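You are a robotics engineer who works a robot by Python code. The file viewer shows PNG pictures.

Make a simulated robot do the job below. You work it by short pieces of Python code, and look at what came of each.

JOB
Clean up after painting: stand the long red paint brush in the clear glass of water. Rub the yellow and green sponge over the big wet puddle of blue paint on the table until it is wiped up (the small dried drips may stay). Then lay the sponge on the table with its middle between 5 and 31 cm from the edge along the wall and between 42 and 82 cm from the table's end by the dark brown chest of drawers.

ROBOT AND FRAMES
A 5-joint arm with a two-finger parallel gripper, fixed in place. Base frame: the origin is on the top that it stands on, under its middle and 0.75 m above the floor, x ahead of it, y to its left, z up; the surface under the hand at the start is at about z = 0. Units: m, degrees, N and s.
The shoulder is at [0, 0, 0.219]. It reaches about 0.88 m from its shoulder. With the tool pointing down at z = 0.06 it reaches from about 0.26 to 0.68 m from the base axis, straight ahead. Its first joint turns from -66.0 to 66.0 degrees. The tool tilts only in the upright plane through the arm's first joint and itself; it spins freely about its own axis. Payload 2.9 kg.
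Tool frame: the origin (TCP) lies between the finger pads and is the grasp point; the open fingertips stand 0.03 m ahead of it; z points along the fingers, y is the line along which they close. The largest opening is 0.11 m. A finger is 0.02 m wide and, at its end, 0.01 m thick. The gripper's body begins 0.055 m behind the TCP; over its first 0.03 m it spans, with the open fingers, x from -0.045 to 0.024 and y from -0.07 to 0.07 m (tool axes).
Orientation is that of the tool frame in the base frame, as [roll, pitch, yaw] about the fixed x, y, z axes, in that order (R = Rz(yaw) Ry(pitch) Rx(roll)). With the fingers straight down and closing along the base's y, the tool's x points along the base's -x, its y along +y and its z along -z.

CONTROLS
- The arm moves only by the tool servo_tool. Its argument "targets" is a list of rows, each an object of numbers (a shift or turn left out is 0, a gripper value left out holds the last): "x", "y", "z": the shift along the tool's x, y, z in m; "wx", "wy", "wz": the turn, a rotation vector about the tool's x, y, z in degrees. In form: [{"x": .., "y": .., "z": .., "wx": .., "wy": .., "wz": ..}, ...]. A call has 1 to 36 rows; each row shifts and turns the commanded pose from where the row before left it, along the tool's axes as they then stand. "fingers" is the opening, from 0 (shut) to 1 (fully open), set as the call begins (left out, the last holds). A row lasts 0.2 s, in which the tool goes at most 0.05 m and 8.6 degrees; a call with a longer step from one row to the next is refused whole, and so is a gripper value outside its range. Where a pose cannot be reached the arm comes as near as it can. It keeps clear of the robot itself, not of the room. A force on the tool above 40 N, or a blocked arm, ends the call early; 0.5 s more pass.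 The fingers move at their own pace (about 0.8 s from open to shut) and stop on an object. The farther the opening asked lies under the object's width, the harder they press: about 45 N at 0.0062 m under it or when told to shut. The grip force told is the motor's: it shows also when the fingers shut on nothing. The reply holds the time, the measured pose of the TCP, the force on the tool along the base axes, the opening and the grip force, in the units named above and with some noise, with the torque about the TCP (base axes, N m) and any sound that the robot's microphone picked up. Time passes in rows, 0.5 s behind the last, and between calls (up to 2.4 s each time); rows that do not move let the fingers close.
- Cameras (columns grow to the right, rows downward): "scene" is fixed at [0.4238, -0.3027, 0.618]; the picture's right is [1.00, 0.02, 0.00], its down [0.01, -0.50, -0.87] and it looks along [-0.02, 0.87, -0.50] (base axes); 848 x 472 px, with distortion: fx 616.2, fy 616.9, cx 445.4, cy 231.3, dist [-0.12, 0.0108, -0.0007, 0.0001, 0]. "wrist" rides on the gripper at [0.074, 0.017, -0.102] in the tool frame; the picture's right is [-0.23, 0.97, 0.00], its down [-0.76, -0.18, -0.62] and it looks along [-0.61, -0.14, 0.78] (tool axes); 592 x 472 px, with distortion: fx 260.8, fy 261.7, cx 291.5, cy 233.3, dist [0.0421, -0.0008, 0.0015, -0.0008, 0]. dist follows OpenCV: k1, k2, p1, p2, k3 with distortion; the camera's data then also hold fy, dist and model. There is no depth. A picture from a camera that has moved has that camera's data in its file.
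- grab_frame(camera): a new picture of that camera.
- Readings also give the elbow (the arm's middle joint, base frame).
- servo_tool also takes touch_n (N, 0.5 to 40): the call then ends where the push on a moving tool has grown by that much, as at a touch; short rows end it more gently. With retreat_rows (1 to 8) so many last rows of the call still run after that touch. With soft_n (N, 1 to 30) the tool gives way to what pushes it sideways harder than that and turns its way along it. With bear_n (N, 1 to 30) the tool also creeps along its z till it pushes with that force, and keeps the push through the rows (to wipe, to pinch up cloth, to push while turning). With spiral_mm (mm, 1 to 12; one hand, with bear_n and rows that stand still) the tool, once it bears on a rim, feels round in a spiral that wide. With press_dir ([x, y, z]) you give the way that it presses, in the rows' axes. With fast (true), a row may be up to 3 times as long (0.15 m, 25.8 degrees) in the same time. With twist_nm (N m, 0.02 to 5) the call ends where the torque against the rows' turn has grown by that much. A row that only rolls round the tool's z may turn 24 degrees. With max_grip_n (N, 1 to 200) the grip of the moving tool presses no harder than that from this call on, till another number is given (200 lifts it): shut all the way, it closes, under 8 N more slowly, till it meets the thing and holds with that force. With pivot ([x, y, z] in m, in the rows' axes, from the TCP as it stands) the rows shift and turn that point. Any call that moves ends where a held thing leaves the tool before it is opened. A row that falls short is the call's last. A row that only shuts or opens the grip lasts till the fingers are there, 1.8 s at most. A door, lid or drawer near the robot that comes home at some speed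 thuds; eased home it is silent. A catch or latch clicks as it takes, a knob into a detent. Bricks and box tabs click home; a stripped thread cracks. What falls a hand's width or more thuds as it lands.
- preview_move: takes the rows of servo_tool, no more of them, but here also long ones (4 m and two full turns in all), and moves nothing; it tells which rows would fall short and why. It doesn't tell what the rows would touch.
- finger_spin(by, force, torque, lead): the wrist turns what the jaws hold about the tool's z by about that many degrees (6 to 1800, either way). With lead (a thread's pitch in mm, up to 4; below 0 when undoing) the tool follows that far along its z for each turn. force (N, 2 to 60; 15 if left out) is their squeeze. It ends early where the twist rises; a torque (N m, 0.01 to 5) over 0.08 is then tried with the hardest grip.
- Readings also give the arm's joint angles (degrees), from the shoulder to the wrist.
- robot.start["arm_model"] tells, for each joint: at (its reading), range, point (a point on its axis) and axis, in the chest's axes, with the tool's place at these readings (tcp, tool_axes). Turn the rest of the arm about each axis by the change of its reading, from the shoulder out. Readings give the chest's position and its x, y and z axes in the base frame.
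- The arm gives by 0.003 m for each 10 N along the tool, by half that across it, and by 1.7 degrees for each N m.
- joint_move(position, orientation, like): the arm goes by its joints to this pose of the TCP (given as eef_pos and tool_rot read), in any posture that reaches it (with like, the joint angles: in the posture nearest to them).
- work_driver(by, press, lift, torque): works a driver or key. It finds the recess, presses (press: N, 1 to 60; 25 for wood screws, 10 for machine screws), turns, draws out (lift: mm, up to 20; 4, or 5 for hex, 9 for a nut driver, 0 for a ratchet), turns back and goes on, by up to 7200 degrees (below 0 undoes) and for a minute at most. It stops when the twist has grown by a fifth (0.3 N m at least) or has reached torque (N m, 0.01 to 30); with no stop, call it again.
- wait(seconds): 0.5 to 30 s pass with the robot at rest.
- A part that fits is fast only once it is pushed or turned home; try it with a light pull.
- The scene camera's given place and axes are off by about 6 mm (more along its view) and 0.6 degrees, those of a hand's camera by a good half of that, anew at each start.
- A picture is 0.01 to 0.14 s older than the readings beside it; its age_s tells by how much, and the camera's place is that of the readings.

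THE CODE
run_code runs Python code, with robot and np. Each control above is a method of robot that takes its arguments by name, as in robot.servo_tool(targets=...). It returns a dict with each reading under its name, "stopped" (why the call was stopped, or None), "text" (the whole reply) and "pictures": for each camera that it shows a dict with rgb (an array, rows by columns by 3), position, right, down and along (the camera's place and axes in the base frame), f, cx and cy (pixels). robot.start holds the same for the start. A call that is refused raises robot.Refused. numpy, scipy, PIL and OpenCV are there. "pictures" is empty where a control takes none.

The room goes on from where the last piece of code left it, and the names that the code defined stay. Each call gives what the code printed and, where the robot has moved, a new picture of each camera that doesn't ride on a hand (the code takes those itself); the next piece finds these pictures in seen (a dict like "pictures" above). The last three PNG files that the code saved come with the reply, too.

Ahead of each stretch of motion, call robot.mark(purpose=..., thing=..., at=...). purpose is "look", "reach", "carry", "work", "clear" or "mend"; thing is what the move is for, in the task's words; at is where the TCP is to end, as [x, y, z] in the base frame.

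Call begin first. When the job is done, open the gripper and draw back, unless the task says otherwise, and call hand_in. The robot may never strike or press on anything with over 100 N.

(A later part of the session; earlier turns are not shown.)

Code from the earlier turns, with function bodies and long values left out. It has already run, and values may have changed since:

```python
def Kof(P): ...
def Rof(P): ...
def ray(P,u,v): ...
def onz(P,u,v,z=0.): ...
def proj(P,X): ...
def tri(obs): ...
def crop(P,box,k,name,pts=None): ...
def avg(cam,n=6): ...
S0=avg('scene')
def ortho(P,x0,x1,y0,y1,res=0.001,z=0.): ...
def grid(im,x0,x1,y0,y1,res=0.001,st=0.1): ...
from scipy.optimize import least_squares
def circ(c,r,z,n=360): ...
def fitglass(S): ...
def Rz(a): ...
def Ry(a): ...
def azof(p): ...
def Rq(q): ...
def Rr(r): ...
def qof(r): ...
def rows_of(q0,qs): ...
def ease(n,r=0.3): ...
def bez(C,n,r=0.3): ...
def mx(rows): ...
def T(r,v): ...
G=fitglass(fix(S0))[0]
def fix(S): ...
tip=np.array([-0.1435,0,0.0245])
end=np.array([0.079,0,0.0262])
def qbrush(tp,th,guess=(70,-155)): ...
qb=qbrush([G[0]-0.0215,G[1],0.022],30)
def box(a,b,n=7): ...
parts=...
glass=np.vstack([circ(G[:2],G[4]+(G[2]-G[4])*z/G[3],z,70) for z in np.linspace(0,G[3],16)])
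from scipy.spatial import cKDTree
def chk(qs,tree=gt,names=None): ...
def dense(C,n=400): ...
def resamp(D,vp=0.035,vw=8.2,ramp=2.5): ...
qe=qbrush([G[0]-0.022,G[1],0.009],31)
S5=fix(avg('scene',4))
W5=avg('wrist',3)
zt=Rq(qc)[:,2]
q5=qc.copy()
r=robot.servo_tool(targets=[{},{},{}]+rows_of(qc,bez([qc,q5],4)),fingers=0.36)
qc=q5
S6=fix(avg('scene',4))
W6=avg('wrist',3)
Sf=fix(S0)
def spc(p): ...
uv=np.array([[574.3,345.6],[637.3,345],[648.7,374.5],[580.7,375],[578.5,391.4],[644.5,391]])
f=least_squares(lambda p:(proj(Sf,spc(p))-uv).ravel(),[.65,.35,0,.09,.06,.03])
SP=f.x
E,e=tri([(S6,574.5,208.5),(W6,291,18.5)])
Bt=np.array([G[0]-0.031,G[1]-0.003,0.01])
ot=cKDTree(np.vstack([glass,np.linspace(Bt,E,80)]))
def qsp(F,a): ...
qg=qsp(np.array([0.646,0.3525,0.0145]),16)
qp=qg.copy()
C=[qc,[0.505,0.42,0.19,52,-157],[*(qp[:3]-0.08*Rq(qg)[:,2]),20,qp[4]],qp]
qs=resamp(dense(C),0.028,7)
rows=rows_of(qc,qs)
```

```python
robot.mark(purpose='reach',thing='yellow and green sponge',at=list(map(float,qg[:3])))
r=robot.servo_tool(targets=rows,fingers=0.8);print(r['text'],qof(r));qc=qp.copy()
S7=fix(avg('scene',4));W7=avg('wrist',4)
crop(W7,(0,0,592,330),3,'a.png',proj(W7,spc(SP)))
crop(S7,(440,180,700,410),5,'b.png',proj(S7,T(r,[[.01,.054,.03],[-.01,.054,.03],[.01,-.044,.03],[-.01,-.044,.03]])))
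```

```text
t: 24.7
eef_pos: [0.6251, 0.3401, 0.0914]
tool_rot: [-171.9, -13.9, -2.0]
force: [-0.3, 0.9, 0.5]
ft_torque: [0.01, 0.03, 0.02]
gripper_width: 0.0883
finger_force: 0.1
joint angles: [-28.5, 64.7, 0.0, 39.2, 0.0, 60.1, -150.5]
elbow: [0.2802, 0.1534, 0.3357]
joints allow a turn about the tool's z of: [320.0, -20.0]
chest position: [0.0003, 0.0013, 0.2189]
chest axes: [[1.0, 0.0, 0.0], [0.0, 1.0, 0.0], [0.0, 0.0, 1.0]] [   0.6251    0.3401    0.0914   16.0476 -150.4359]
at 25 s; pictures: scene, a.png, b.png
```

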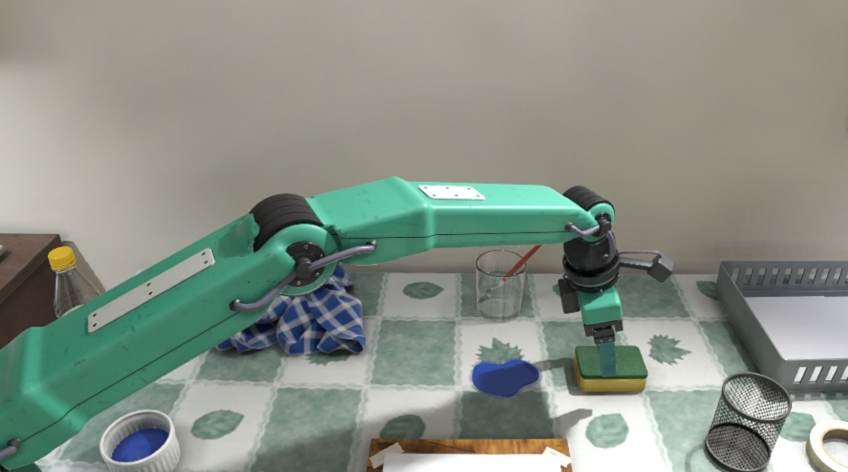

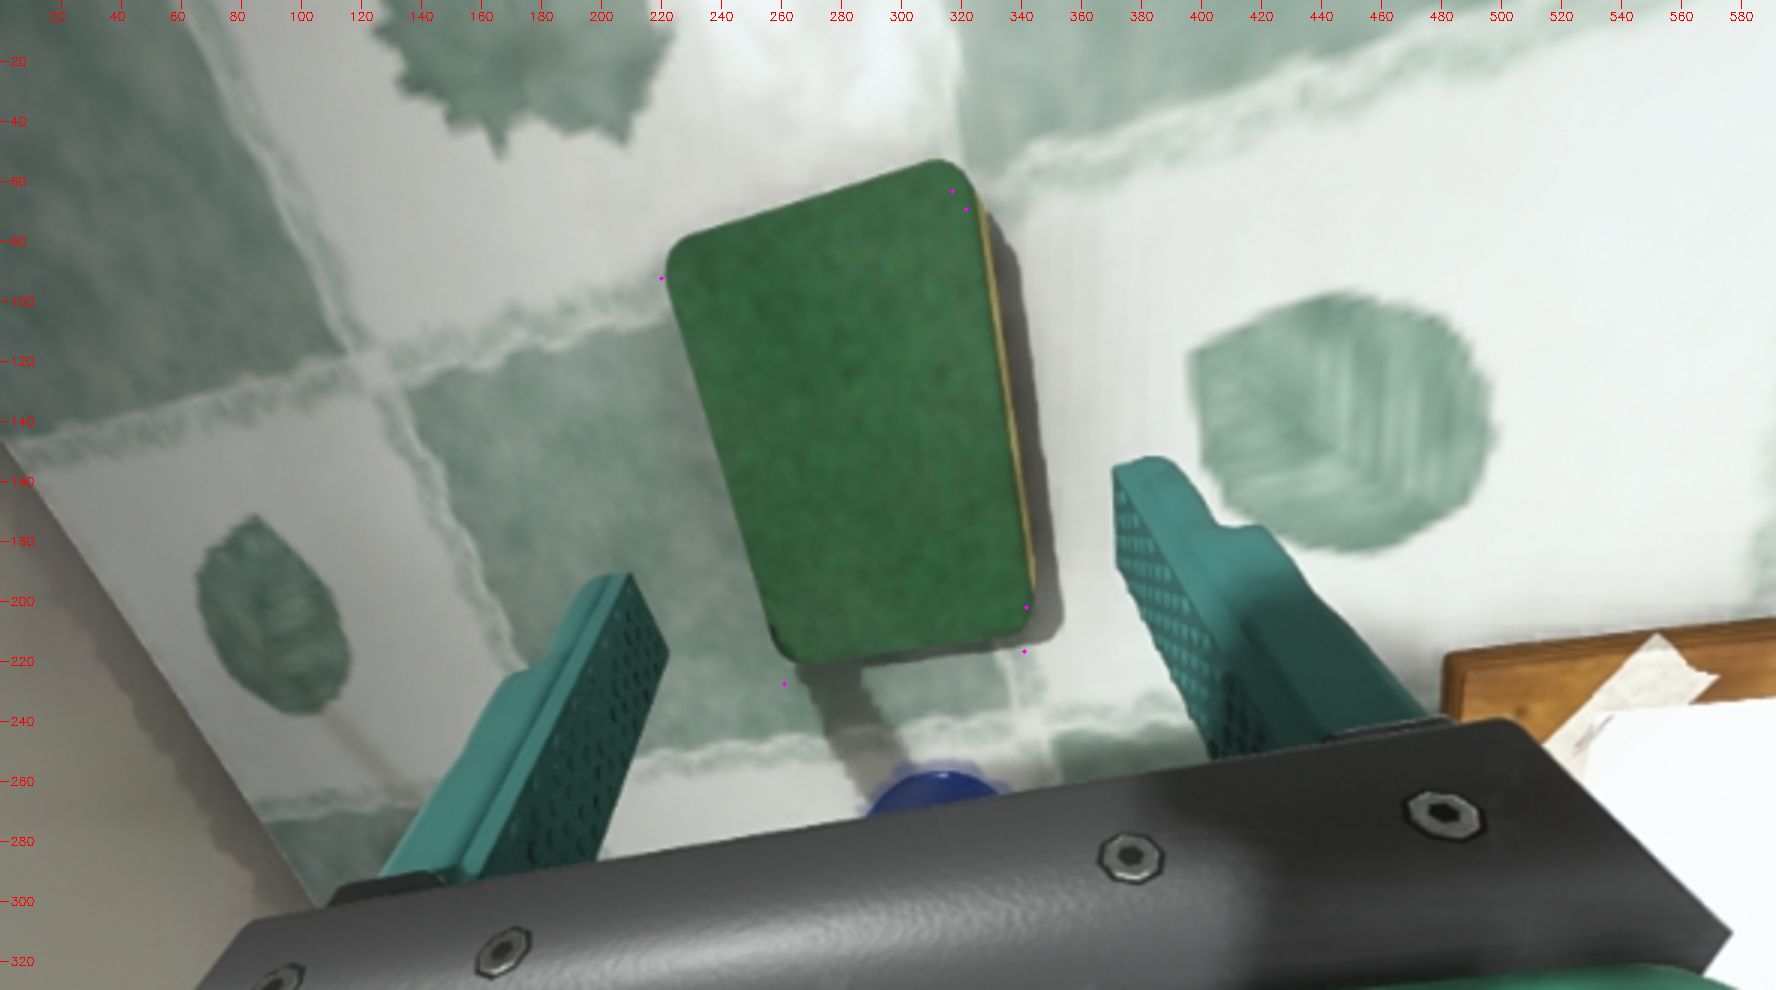

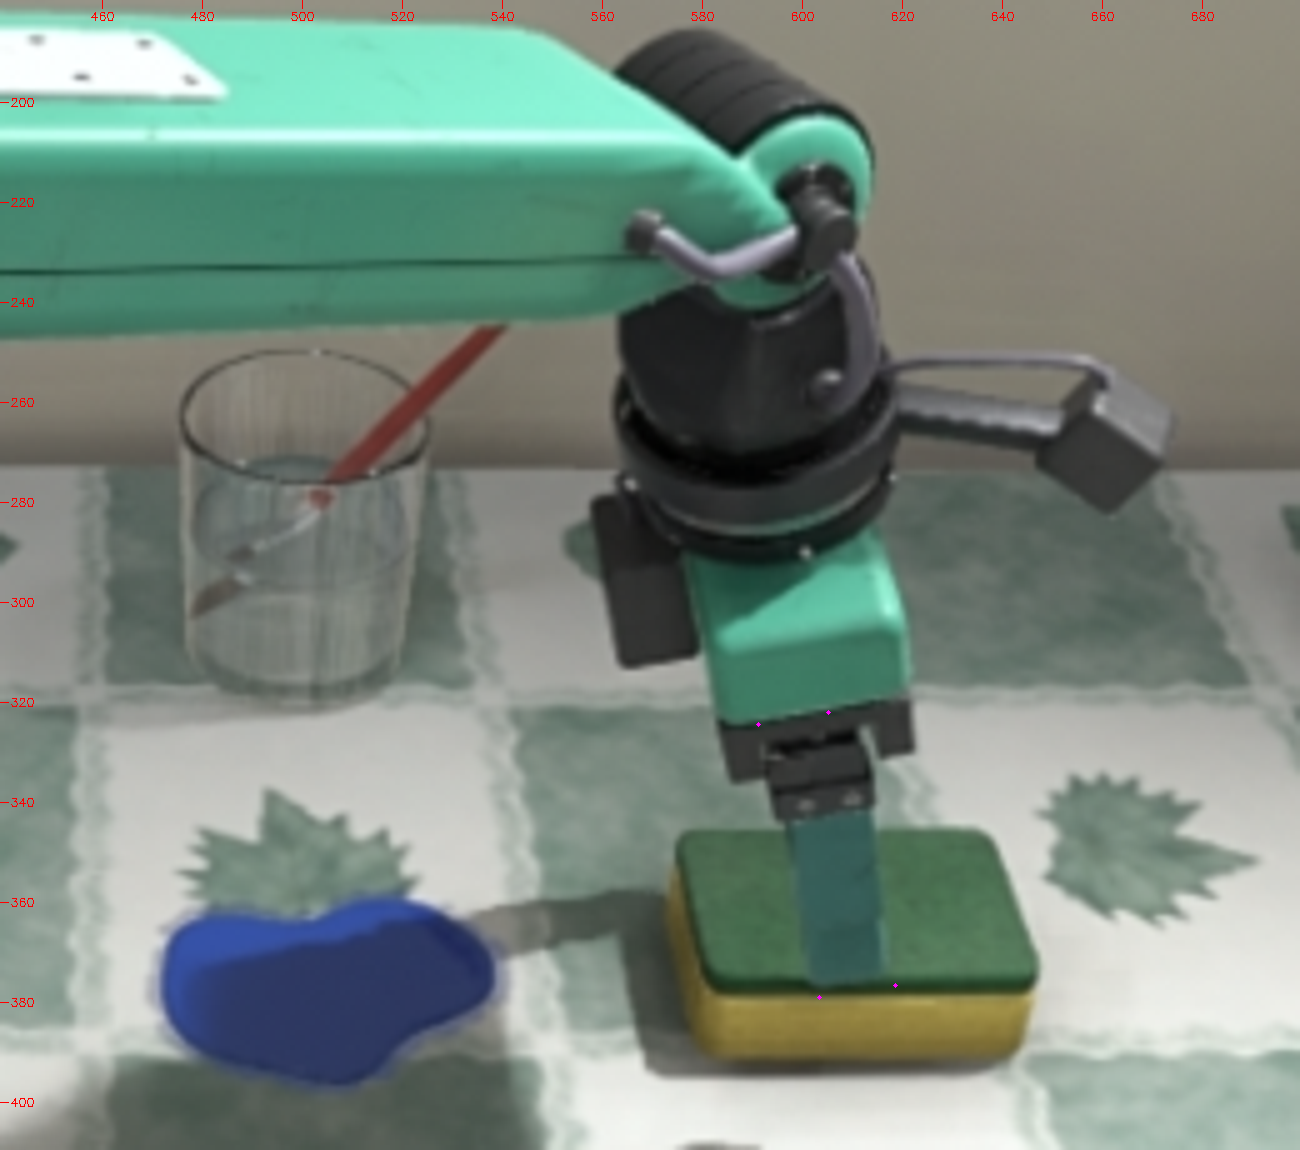

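```python
qg2=qg.copy();qg2[1]-=0.0005
r=robot.servo_tool(targets=rows_of(qc,bez([qc,qg2],5)));print(r['eef_pos'],r['force'],r['stopped'],qof(r));qc=qg2
W8=avg('wrist',4);r8=r
r=robot.servo_tool(targets=[{}],fingers=0,max_grip_n=22);print(r['text'])
S9=fix(avg('scene',4));W9=avg('wrist',4)
crop(W8,(100,30,500,330),3,'a.png');crop(W9,(100,30,500,330),3,'b.png')
crop(S9,(550,310,680,410),8,'c.png')
```

```text
[0.6379, 0.3462, 0.0445] [-0.4, 0.2, -0.4] None [   0.6379    0.3462    0.0445   16.1337 -150.5075]
t: 29.7
eef_pos: [0.6388, 0.3466, 0.0459]
tool_rot: [-171.8, -14.0, -2.1]
force: [0.1, -0.8, 4.6]
mean force: [-0.06, -0.04, 1.46]
ft_torque: [0.03, -0.02, -0.01]
gripper_width: 0.0255
finger_force: 14.0
joint angles: [-28.5, 72.8, 0.0, 31.0, 0.0, 59.9, -150.4]
elbow: [0.292, 0.1602, 0.2945]
joints allow a turn about the tool's z of: [320.0, -20.0]
chest position: [0.0003, 0.0013, 0.2189]
chest axes: [[1.0, 0.0, 0.0001], [0.0, 1.0, 0.0], [-0.0001, 0.0, 1.0]]
at 30 s; pictures: scene, a.png, b.png, c.png
```

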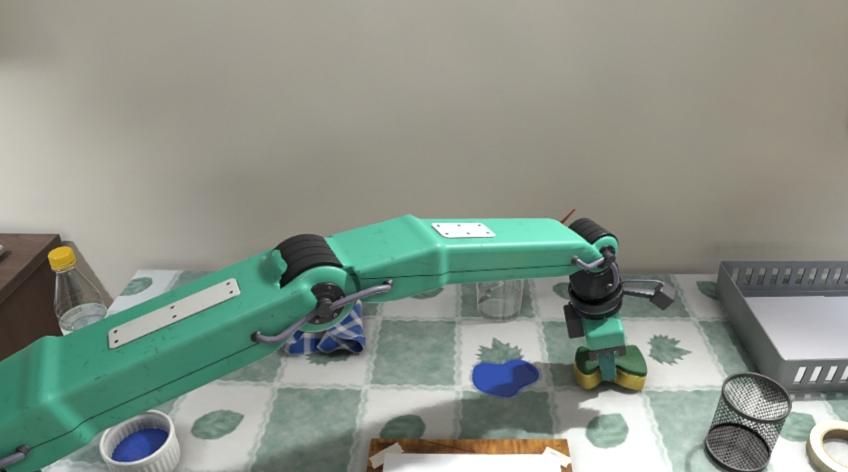

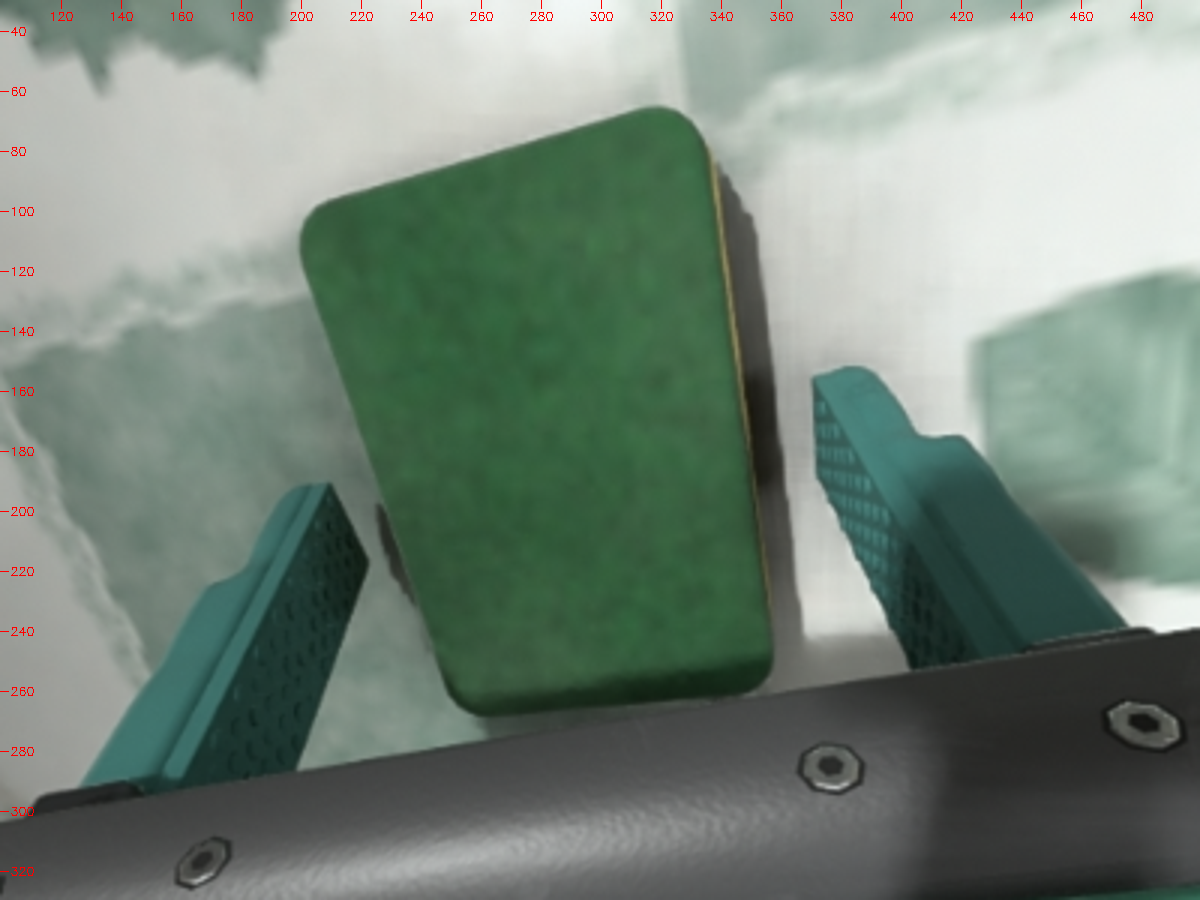

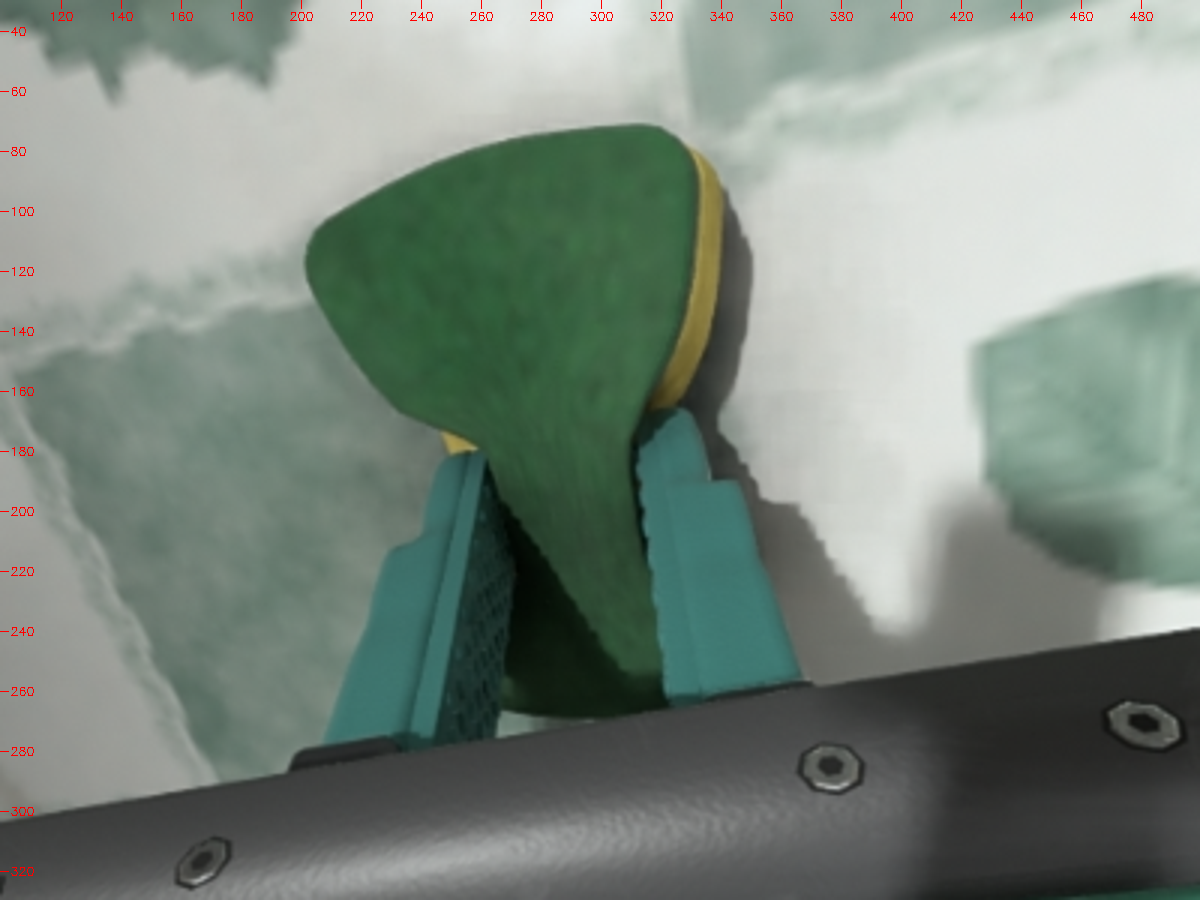

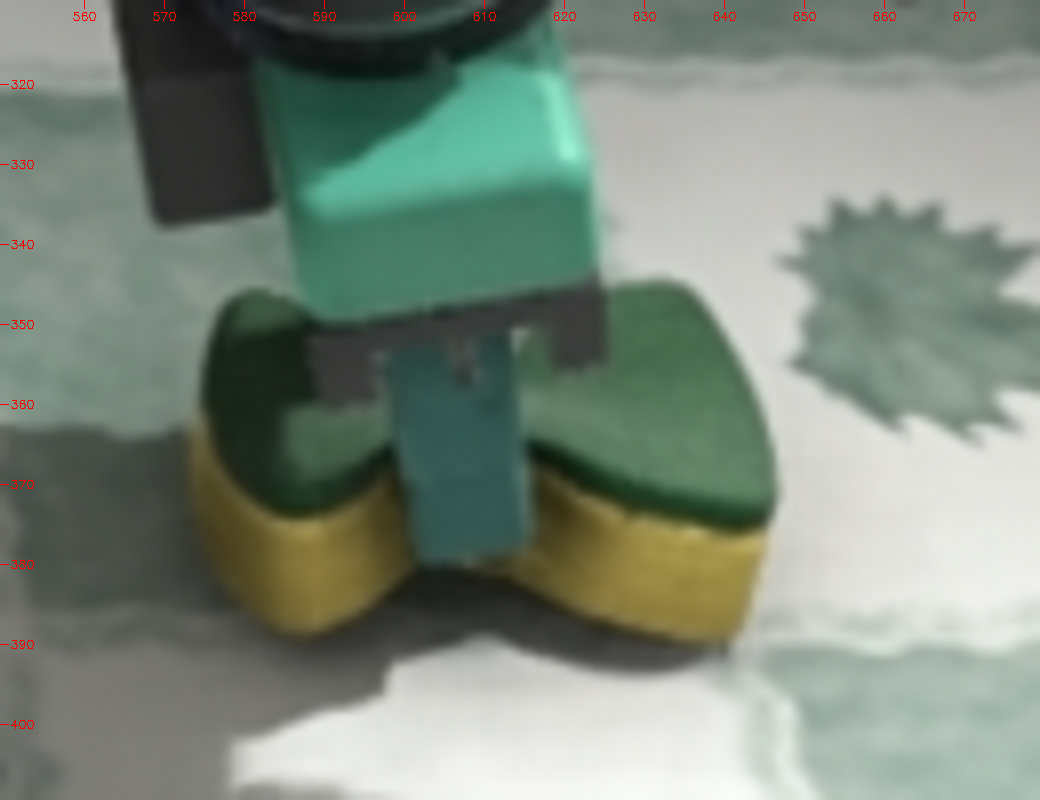

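```python
qh=qof(r);print(qh)
sb=Rr(r).T@(np.array([0.648,0.351,0.0])-r['eef_pos']);print(sb)   # middle of the sponge's underside, tool axes
AL,J7=16.0,-150.4
def qw(x,y,z,a=None,j=None):
    a=AL if a is None else a;j=J7 if j is None else j
    p=np.array([x,y,z]);q=np.array([x,y,z,a,j])
    for i in range(5): q[:3]=p-Rq(q)@sb
    return q
q6=qw(0.55,0.35,0.018)
qs=resamp(dense([qc,qw(0.635,0.347,0.035),qw(0.565,0.35,0.035),q6]),0.025)
robot.mark(purpose='carry',thing='yellow and green sponge',at=list(map(float,qw(0.55,0.35,0)[:3])))
r=robot.servo_tool(targets=rows_of(qc,qs),fingers=0.3,max_grip_n=16);print(r['text'],qof(r));qc=q6
S10=fix(avg('scene',4));W10=avg('wrist',4)
crop(W10,(100,30,500,330),3,'b.png')
crop(S10,(460,290,610,410),8,'c.png')
```

```text
[   0.6388    0.3466    0.0459   16.1831 -150.4174]
[-0.0023  0.002   0.0469]
t: 32.3
eef_pos: [0.5404, 0.3431, 0.0637]
tool_rot: [-171.9, -14.0, 1.9]
force: [-0.4, 0.3, -1.1]
ft_torque: [0.01, -0.03, 0.0]
gripper_width: 0.0509
finger_force: 4.1
joint angles: [-32.5, 50.4, 0.0, 71.6, 0.0, 41.9, -150.4]
elbow: [0.2375, 0.1528, 0.4113]
joints allow a turn about the tool's z of: [320.0, -20.0]
chest position: [0.0003, 0.0013, 0.2189]
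chest axes: [[1.0, 0.0, 0.0], [0.0, 1.0, 0.0], [0.0, 0.0, 1.0]] [   0.5404    0.3431    0.0637   16.1337 -150.4864]
at 32 s; pictures: scene, b.png, c.png
```

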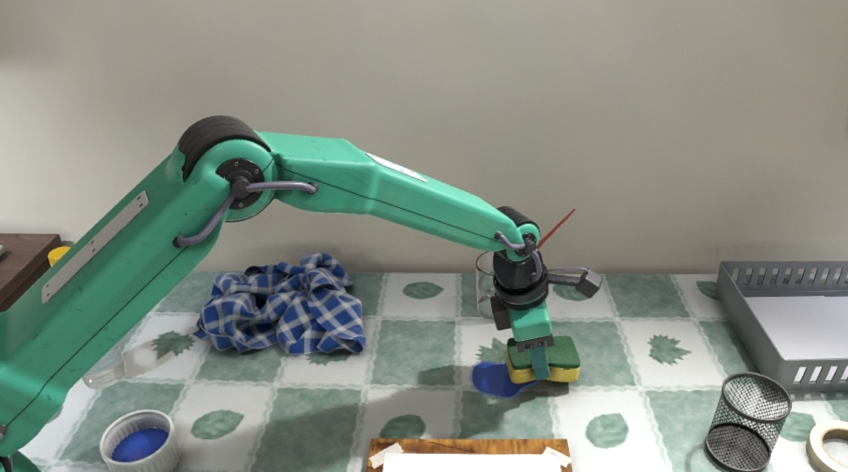

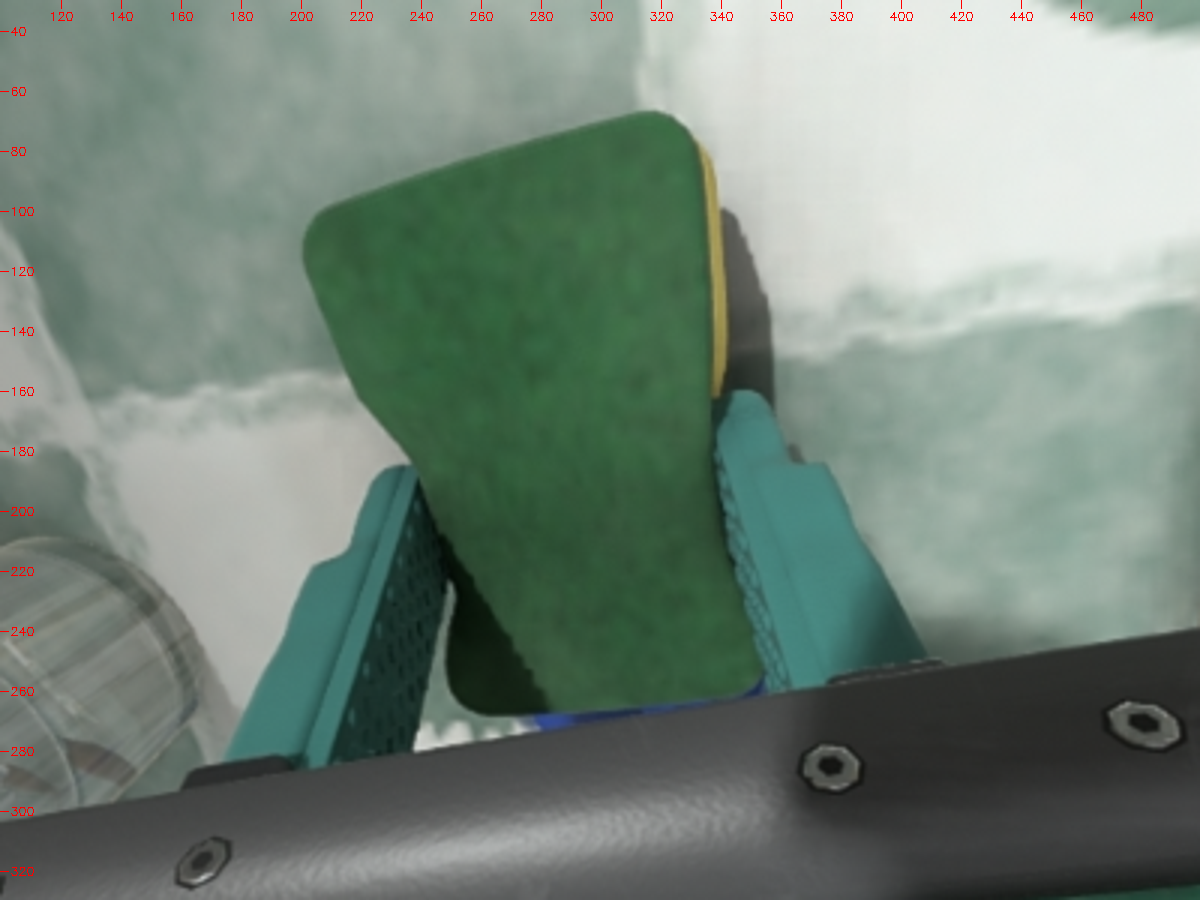

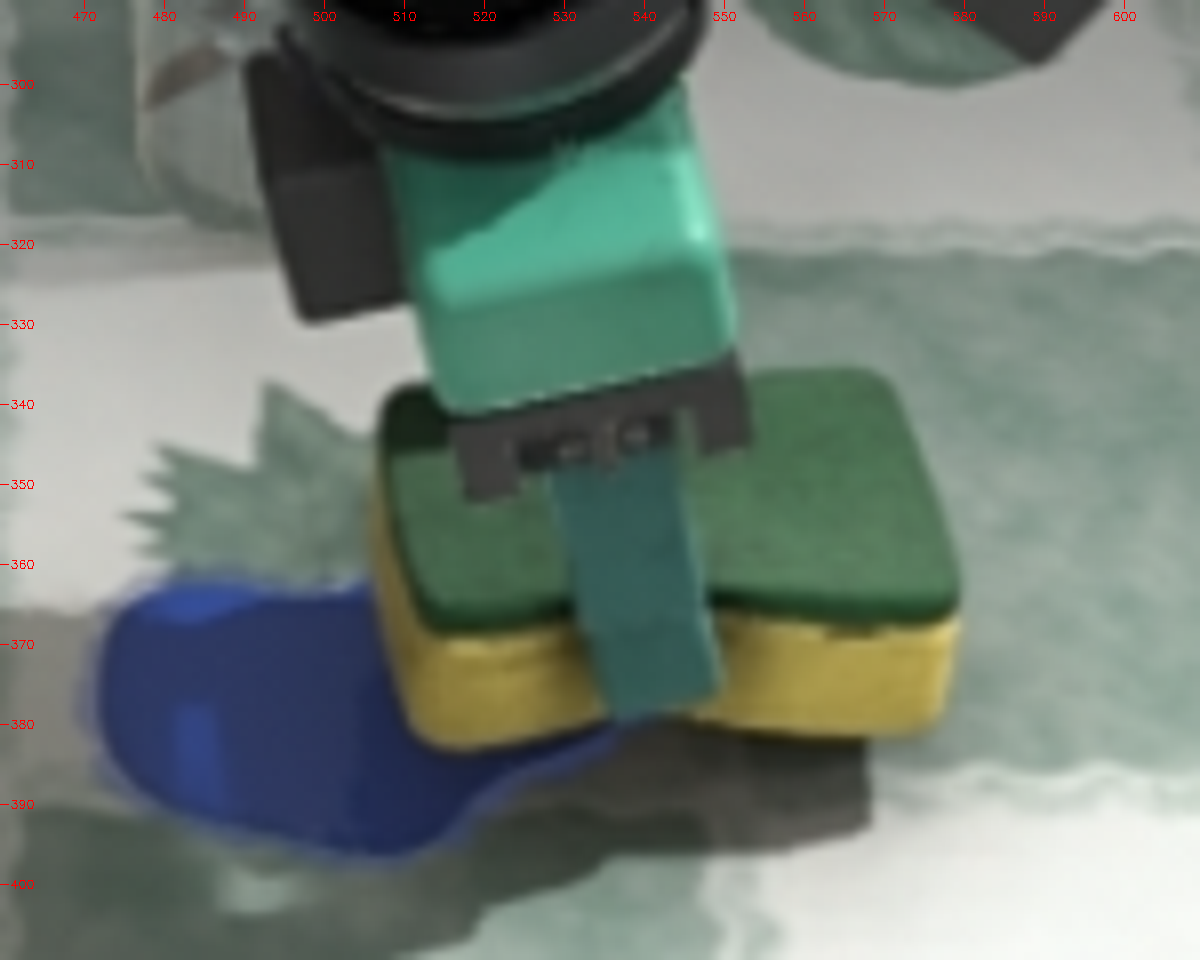

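```python
q7=qw(0.55,0.35,-0.004)
r=robot.servo_tool(targets=rows_of(qc,list(np.linspace(qc,q7,8)[1:])),fingers=0,max_grip_n=13,touch_n=3.5);print(r['text'],qof(r),T(r,sb))
S11=fix(avg('scene',4));W11=avg('wrist',4)
crop(W11,(100,30,500,330),3,'b.png')
crop(S11,(460,290,610,410),8,'c.png')
parts['fing']=box([-.01,-.045,-.055],[.01,.045,.03])
chk([qw(x,y,-0.003) for x in (.45,.5,.55) for y in (.37,.39)],ot,['fing','body','cam'])
```

```text
t: 34.5
eef_pos: [0.5406, 0.3438, 0.046]
tool_rot: [-171.9, -14.1, 1.9]
force: [0.1, -0.1, 2.1]
ft_torque: [0.01, -0.03, 0.0]
gripper_width: 0.0367
finger_force: 8.0
joint angles: [-32.5, 52.1, 0.0, 71.7, 0.0, 40.0, -150.4]
elbow: [0.2395, 0.1504, 0.405]
joints allow a turn about the tool's z of: [320.0, -20.0]
chest position: [0.0003, 0.0013, 0.2189]
chest axes: [[1.0, 0.0, 0.0], [0.0, 1.0, 0.0], [0.0, 0.0, 1.0]]
stopped in row 7: the force on the tool changed by as much as was asked; the commanded pose now lies on the row's line, as far along as the tool got [   0.5406    0.3438    0.046    16.2198 -150.4591] [0.5496 0.3488 0.0001]
[   0.442    0.364    0.043   16.    -150.4  ] {'fing': 0.072, 'body': 0.067, 'cam': 0.112} zmin 0.006 ymax 0.426 [ 0.309  0.347 -0.015]
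[   0.442    0.384    0.043   16.    -150.4  ] {'fing': 0.055, 'body': 0.053, 'cam': 0.093} zmin 0.006 ymax 0.446 [ 0.31   0.363 -0.015]
[   0.492    0.364    0.043   16.    -150.4  ] {'fing': 0.06, 'body': 0.05, 'cam': 0.115} zmin 0.006 ymax 0.427 [ 0.358  0.354 -0.015]
[   0.492    0.384    0.043   16.    -150.4  ] {'fing': 0.04, 'body': 0.033, 'cam': 0.097} zmin 0.006 ymax 0.446 [ 0.359  0.37  -0.015]
[   0.541    0.365    0.043   16.    -150.4  ] {'fing': 0.068, 'body': 0.049, 'cam': 0.13} zmin 0.006 ymax 0.427 [ 0.408  0.36  -0.015]
[   0.541    0.385    0.043   16.    -150.4  ] {'fing': 0.049, 'body': 0.03, 'cam': 0.113} zmin 0.006 ymax 0.447 [ 0.408  0.377 -0.015]
at 36 s; pictures: scene, b.png, c.png
```

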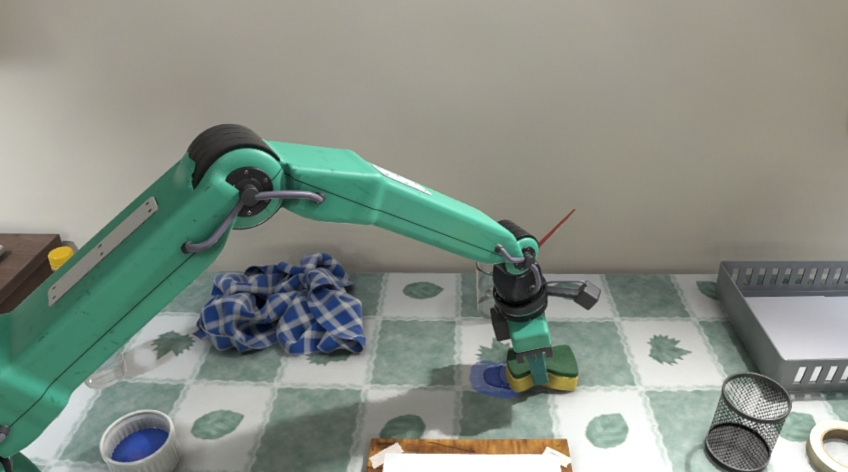

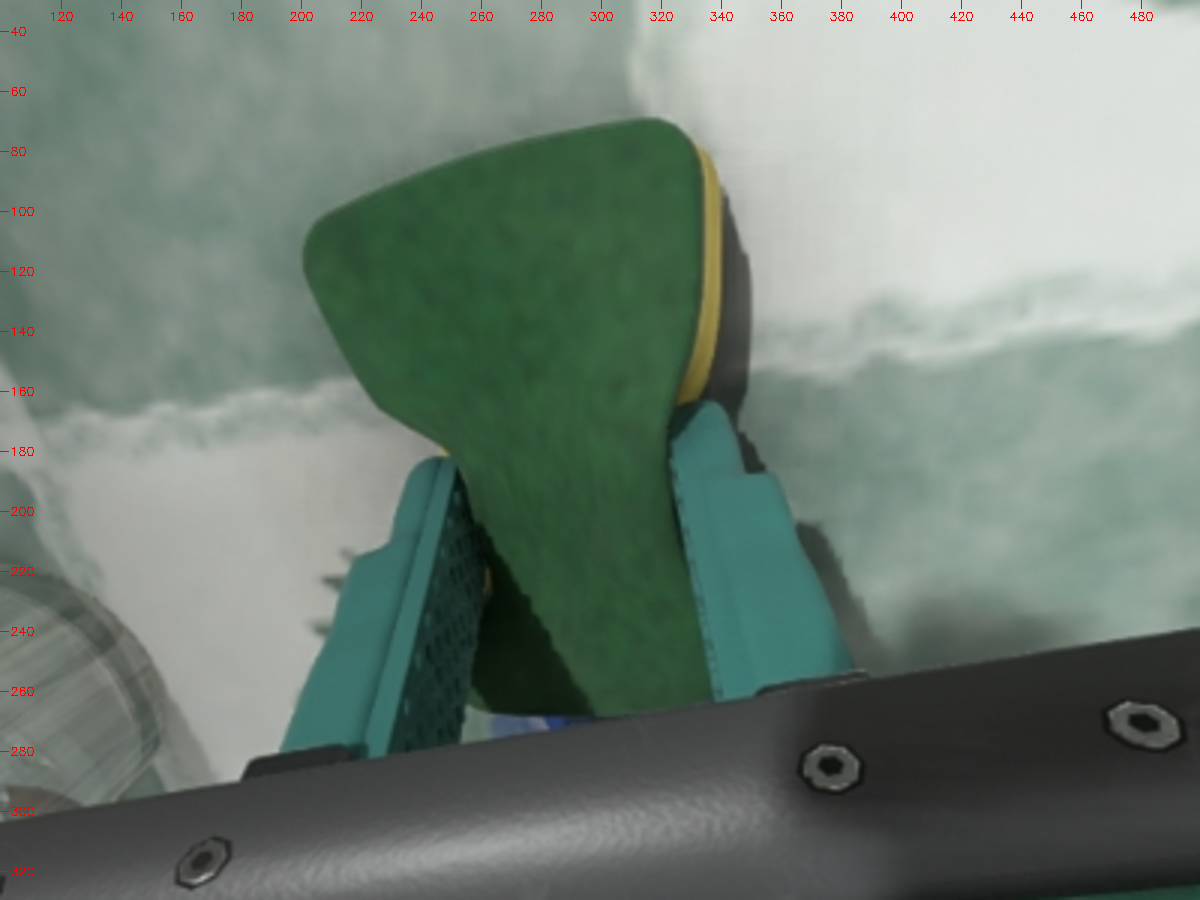

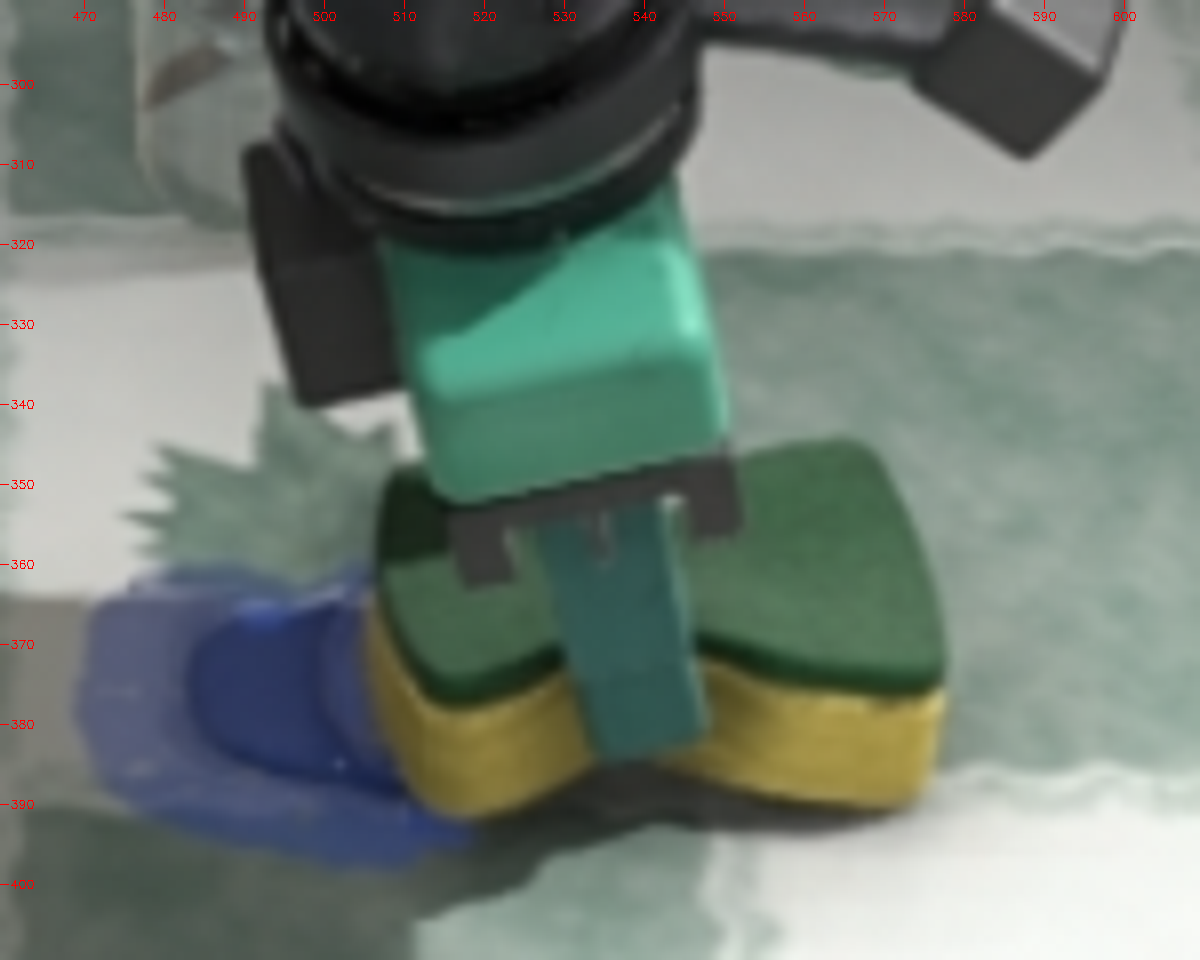

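```python
qc=qof(r);qc[3:]=AL,J7;z0=float((qc[:3]+Rq(qc)@sb)[2])
pd=list(map(float,Rq(qc).T@[0,0,-1]))
ts=ease(36,0.05)*6*np.pi
qs=[qw(0.498+0.054*np.cos(t),0.348-0.022*min(1,t/(1.5*np.pi))*np.sin(t),z0) for t in ts]
rows=rows_of(qc,qs);print(mx(rows))
robot.mark(purpose='work',thing='big wet puddle of blue paint',at=list(map(float,qs[-1][:3])))
r=robot.servo_tool(targets=rows,fingers=0,max_grip_n=17,bear_n=4.5,press_dir=pd);print(r['text'],qof(r),T(r,sb))
S12=fix(avg('scene',5));W12=avg('wrist',4)
crop(W12,(100,30,500,330),3,'b.png')
crop(S12,(410,290,620,425),7,'c.png')
```

```text
(np.float64(0.029227745780268585), np.float64(1.9385960260115018))
t: 44.9
eef_pos: [0.5413, 0.3451, 0.0445]
tool_rot: [-171.8, -14.1, 2.0]
force: [-1.0, 2.1, 5.3]
ft_torque: [0.13, 0.01, 0.06]
gripper_width: 0.0267
finger_force: 13.2
joint angles: [-32.6, 52.5, 0.0, 71.4, 0.0, 39.8, -150.5]
elbow: [0.2449, 0.1552, 0.4018]
joints allow a turn about the tool's z of: [320.0, -20.0]
chest position: [0.0003, 0.0013, 0.2189]
chest axes: [[1.0, 0.0, 0.0001], [0.0, 1.0, 0.0001], [-0.0001, -0.0001, 1.0]] [   0.5413    0.3451    0.0445   16.2691 -150.4933] [ 0.5502  0.3501 -0.0014]
at 47 s; pictures: scene, b.png, c.png
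```

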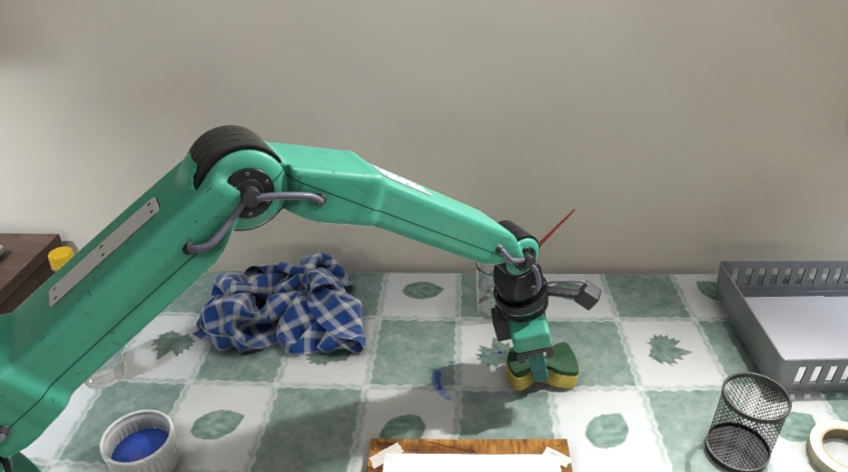

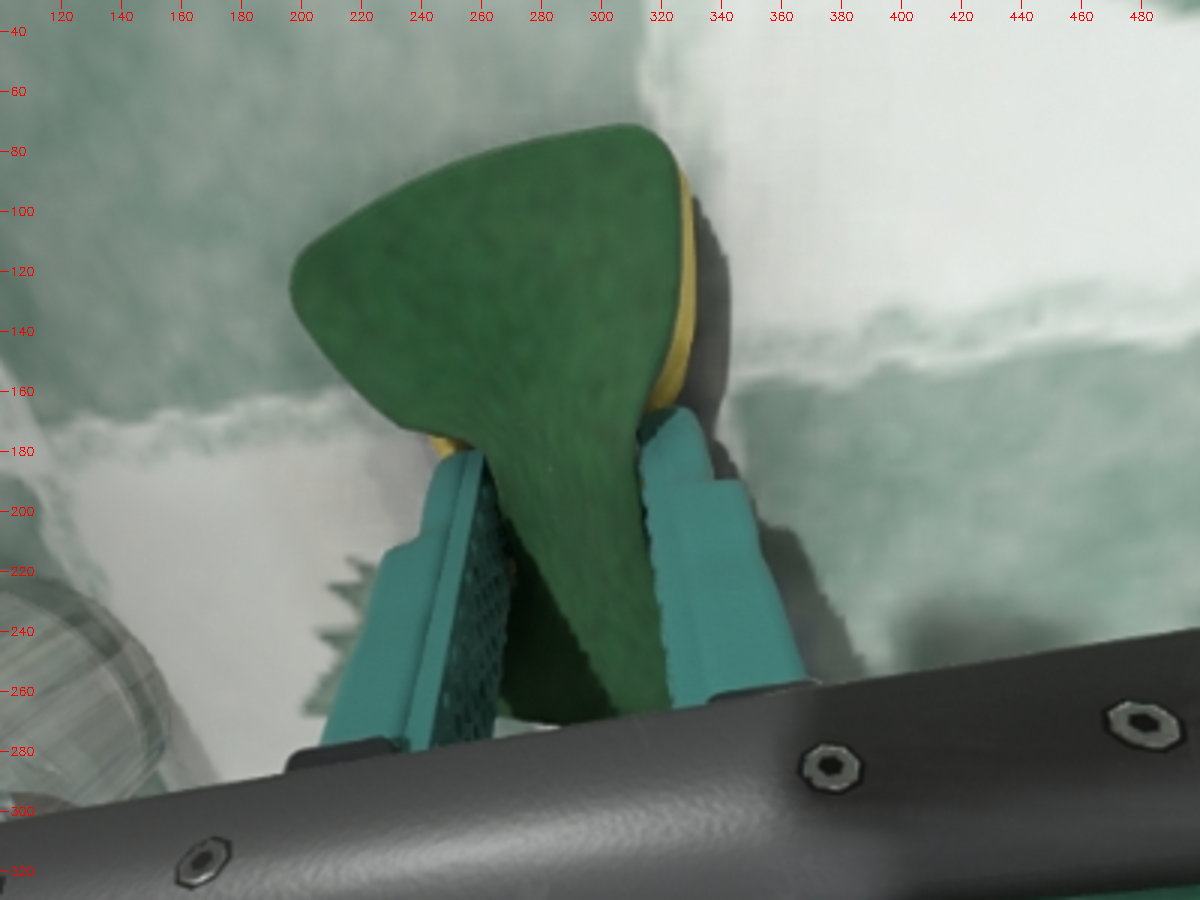

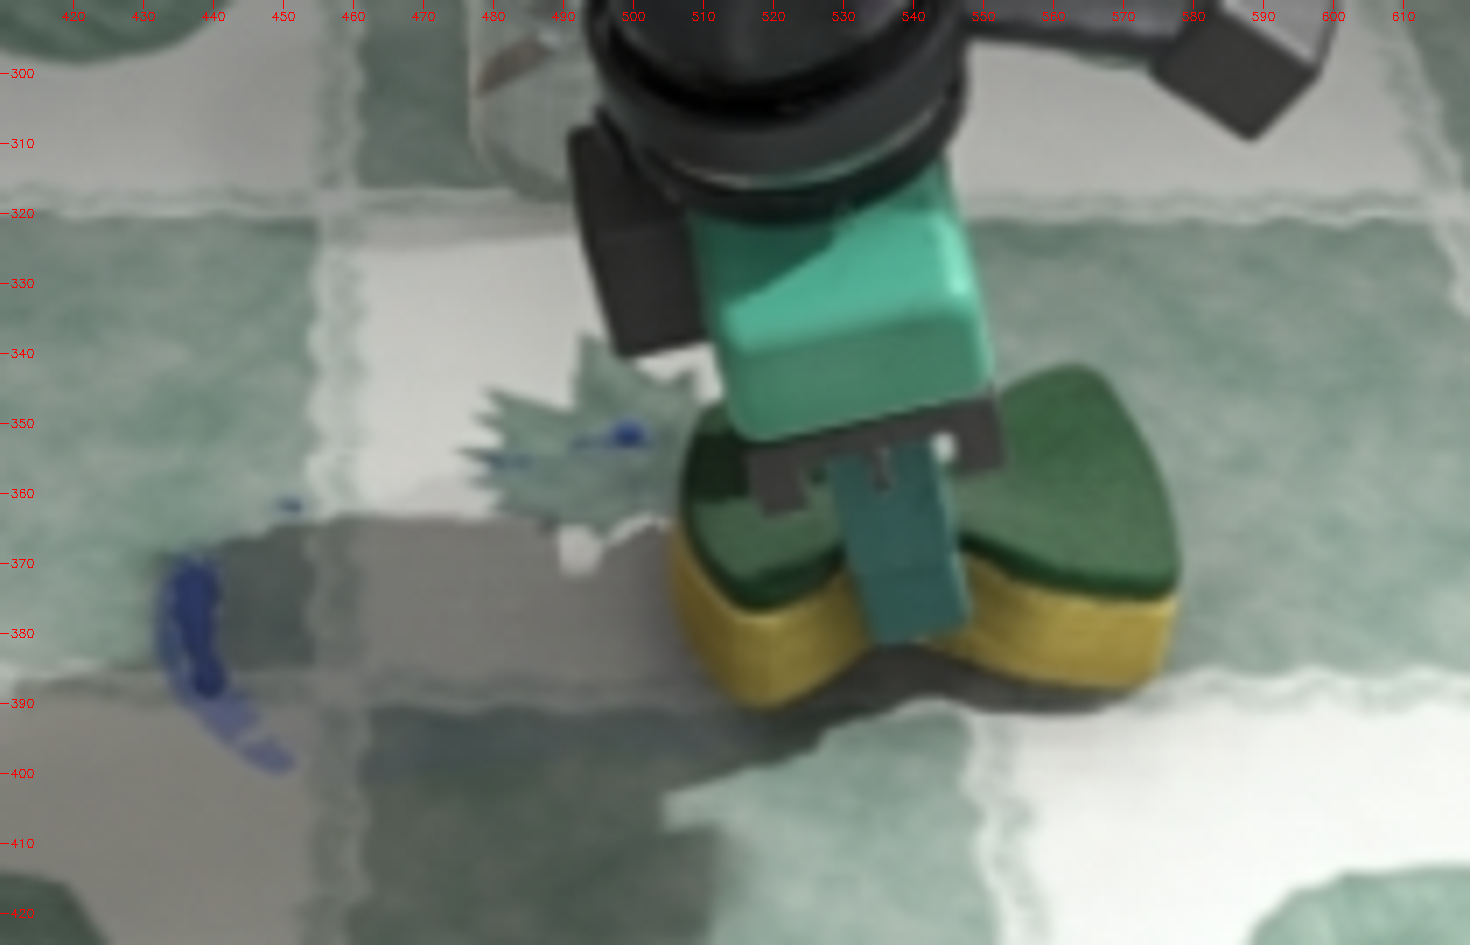

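```python
for uv in [(437,369),(432,380),(449,400),(451,362),(499,352),(482,355),(470,398),(515,398)]: print(uv,onz(S12,*uv))
from scipy.interpolate import CubicSpline
def wipe_path(pts,z,v):
    pts=np.array(pts);s=np.r_[0,np.cumsum(np.linalg.norm(np.diff(pts,axis=0),axis=1)**.75)]
    cs=CubicSpline(s,pts,bc_type='natural');P=cs(np.linspace(0,s[-1],400));print(P.min(0),P.max(0))
    return resamp(np.array([qw(x,y,z) for x,y in P]),v,8,1.5)
qc=qof(r);qc[3:]=AL,J7;c=qc[:3]+Rq(qc)@sb
qs=wipe_path([c[:2],(.548,.378),(.515,.393),(.45,.388),(.405,.368),(.392,.338),(.415,.317),(.48,.314),(.53,.318),(.535,.335),(.48,.328),(.42,.332)],c[2],0.018)
rows=rows_of(qc,qs);print(len(rows),mx(rows),min(ot.query(q[:3]+parts['body']@Rq(q).T)[0].min() for q in qs))
robot.mark(purpose='work',thing='big wet puddle of blue paint',at=list(map(float,qs[-1][:3])))
r=robot.servo_tool(targets=rows,bear_n=5,press_dir=pd);print(r['text'],qof(r),T(r,sb))
S13=fix(avg('scene',5));W13=avg('wrist',4)
crop(W13,(0,0,592,330),2,'b.png')
crop(S13,(380,290,600,430),7,'c.png')
```

```text
(437, 369) [0.4028 0.3653 0.    ]
(432, 380) [0.3964 0.3424 0.    ]
(449, 400) [0.4209 0.3039 0.    ]
(451, 362) [0.423  0.3806 0.    ]
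(499, 352) [0.4949 0.4037 0.    ]
(482, 355) [0.4691 0.3966 0.    ]
(470, 398) [0.4496 0.3081 0.    ]
(515, 398) [0.5115 0.3088 0.    ]
[0.3916 0.3117] [0.5512 0.3941]
30 (np.float64(0.017388368145720194), np.float64(1.91956138094376)) 0.03054685640126988
t: 53.3
eef_pos: [0.4148, 0.3239, 0.0441]
tool_rot: [-171.6, -14.2, 7.4]
force: [3.4, 0.7, 5.5]
ft_torque: [0.02, -0.09, -0.04]
gripper_width: 0.0267
finger_force: 13.5
joint angles: [-38.0, 36.5, 0.0, 102.7, 0.0, 24.4, -150.4]
elbow: [0.1778, 0.1386, 0.4769]
joints allow a turn about the tool's z of: [320.0, -20.0]
chest position: [0.0003, 0.0013, 0.2189]
chest axes: [[1.0, 0.0, 0.0001], [0.0, 1.0, 0.0], [-0.0001, 0.0, 1.0]] [   0.4148    0.3239    0.0441   16.4539 -150.4445] [ 0.4233  0.3299 -0.0018]
at 53 s; pictures: scene, b.png, c.png
```

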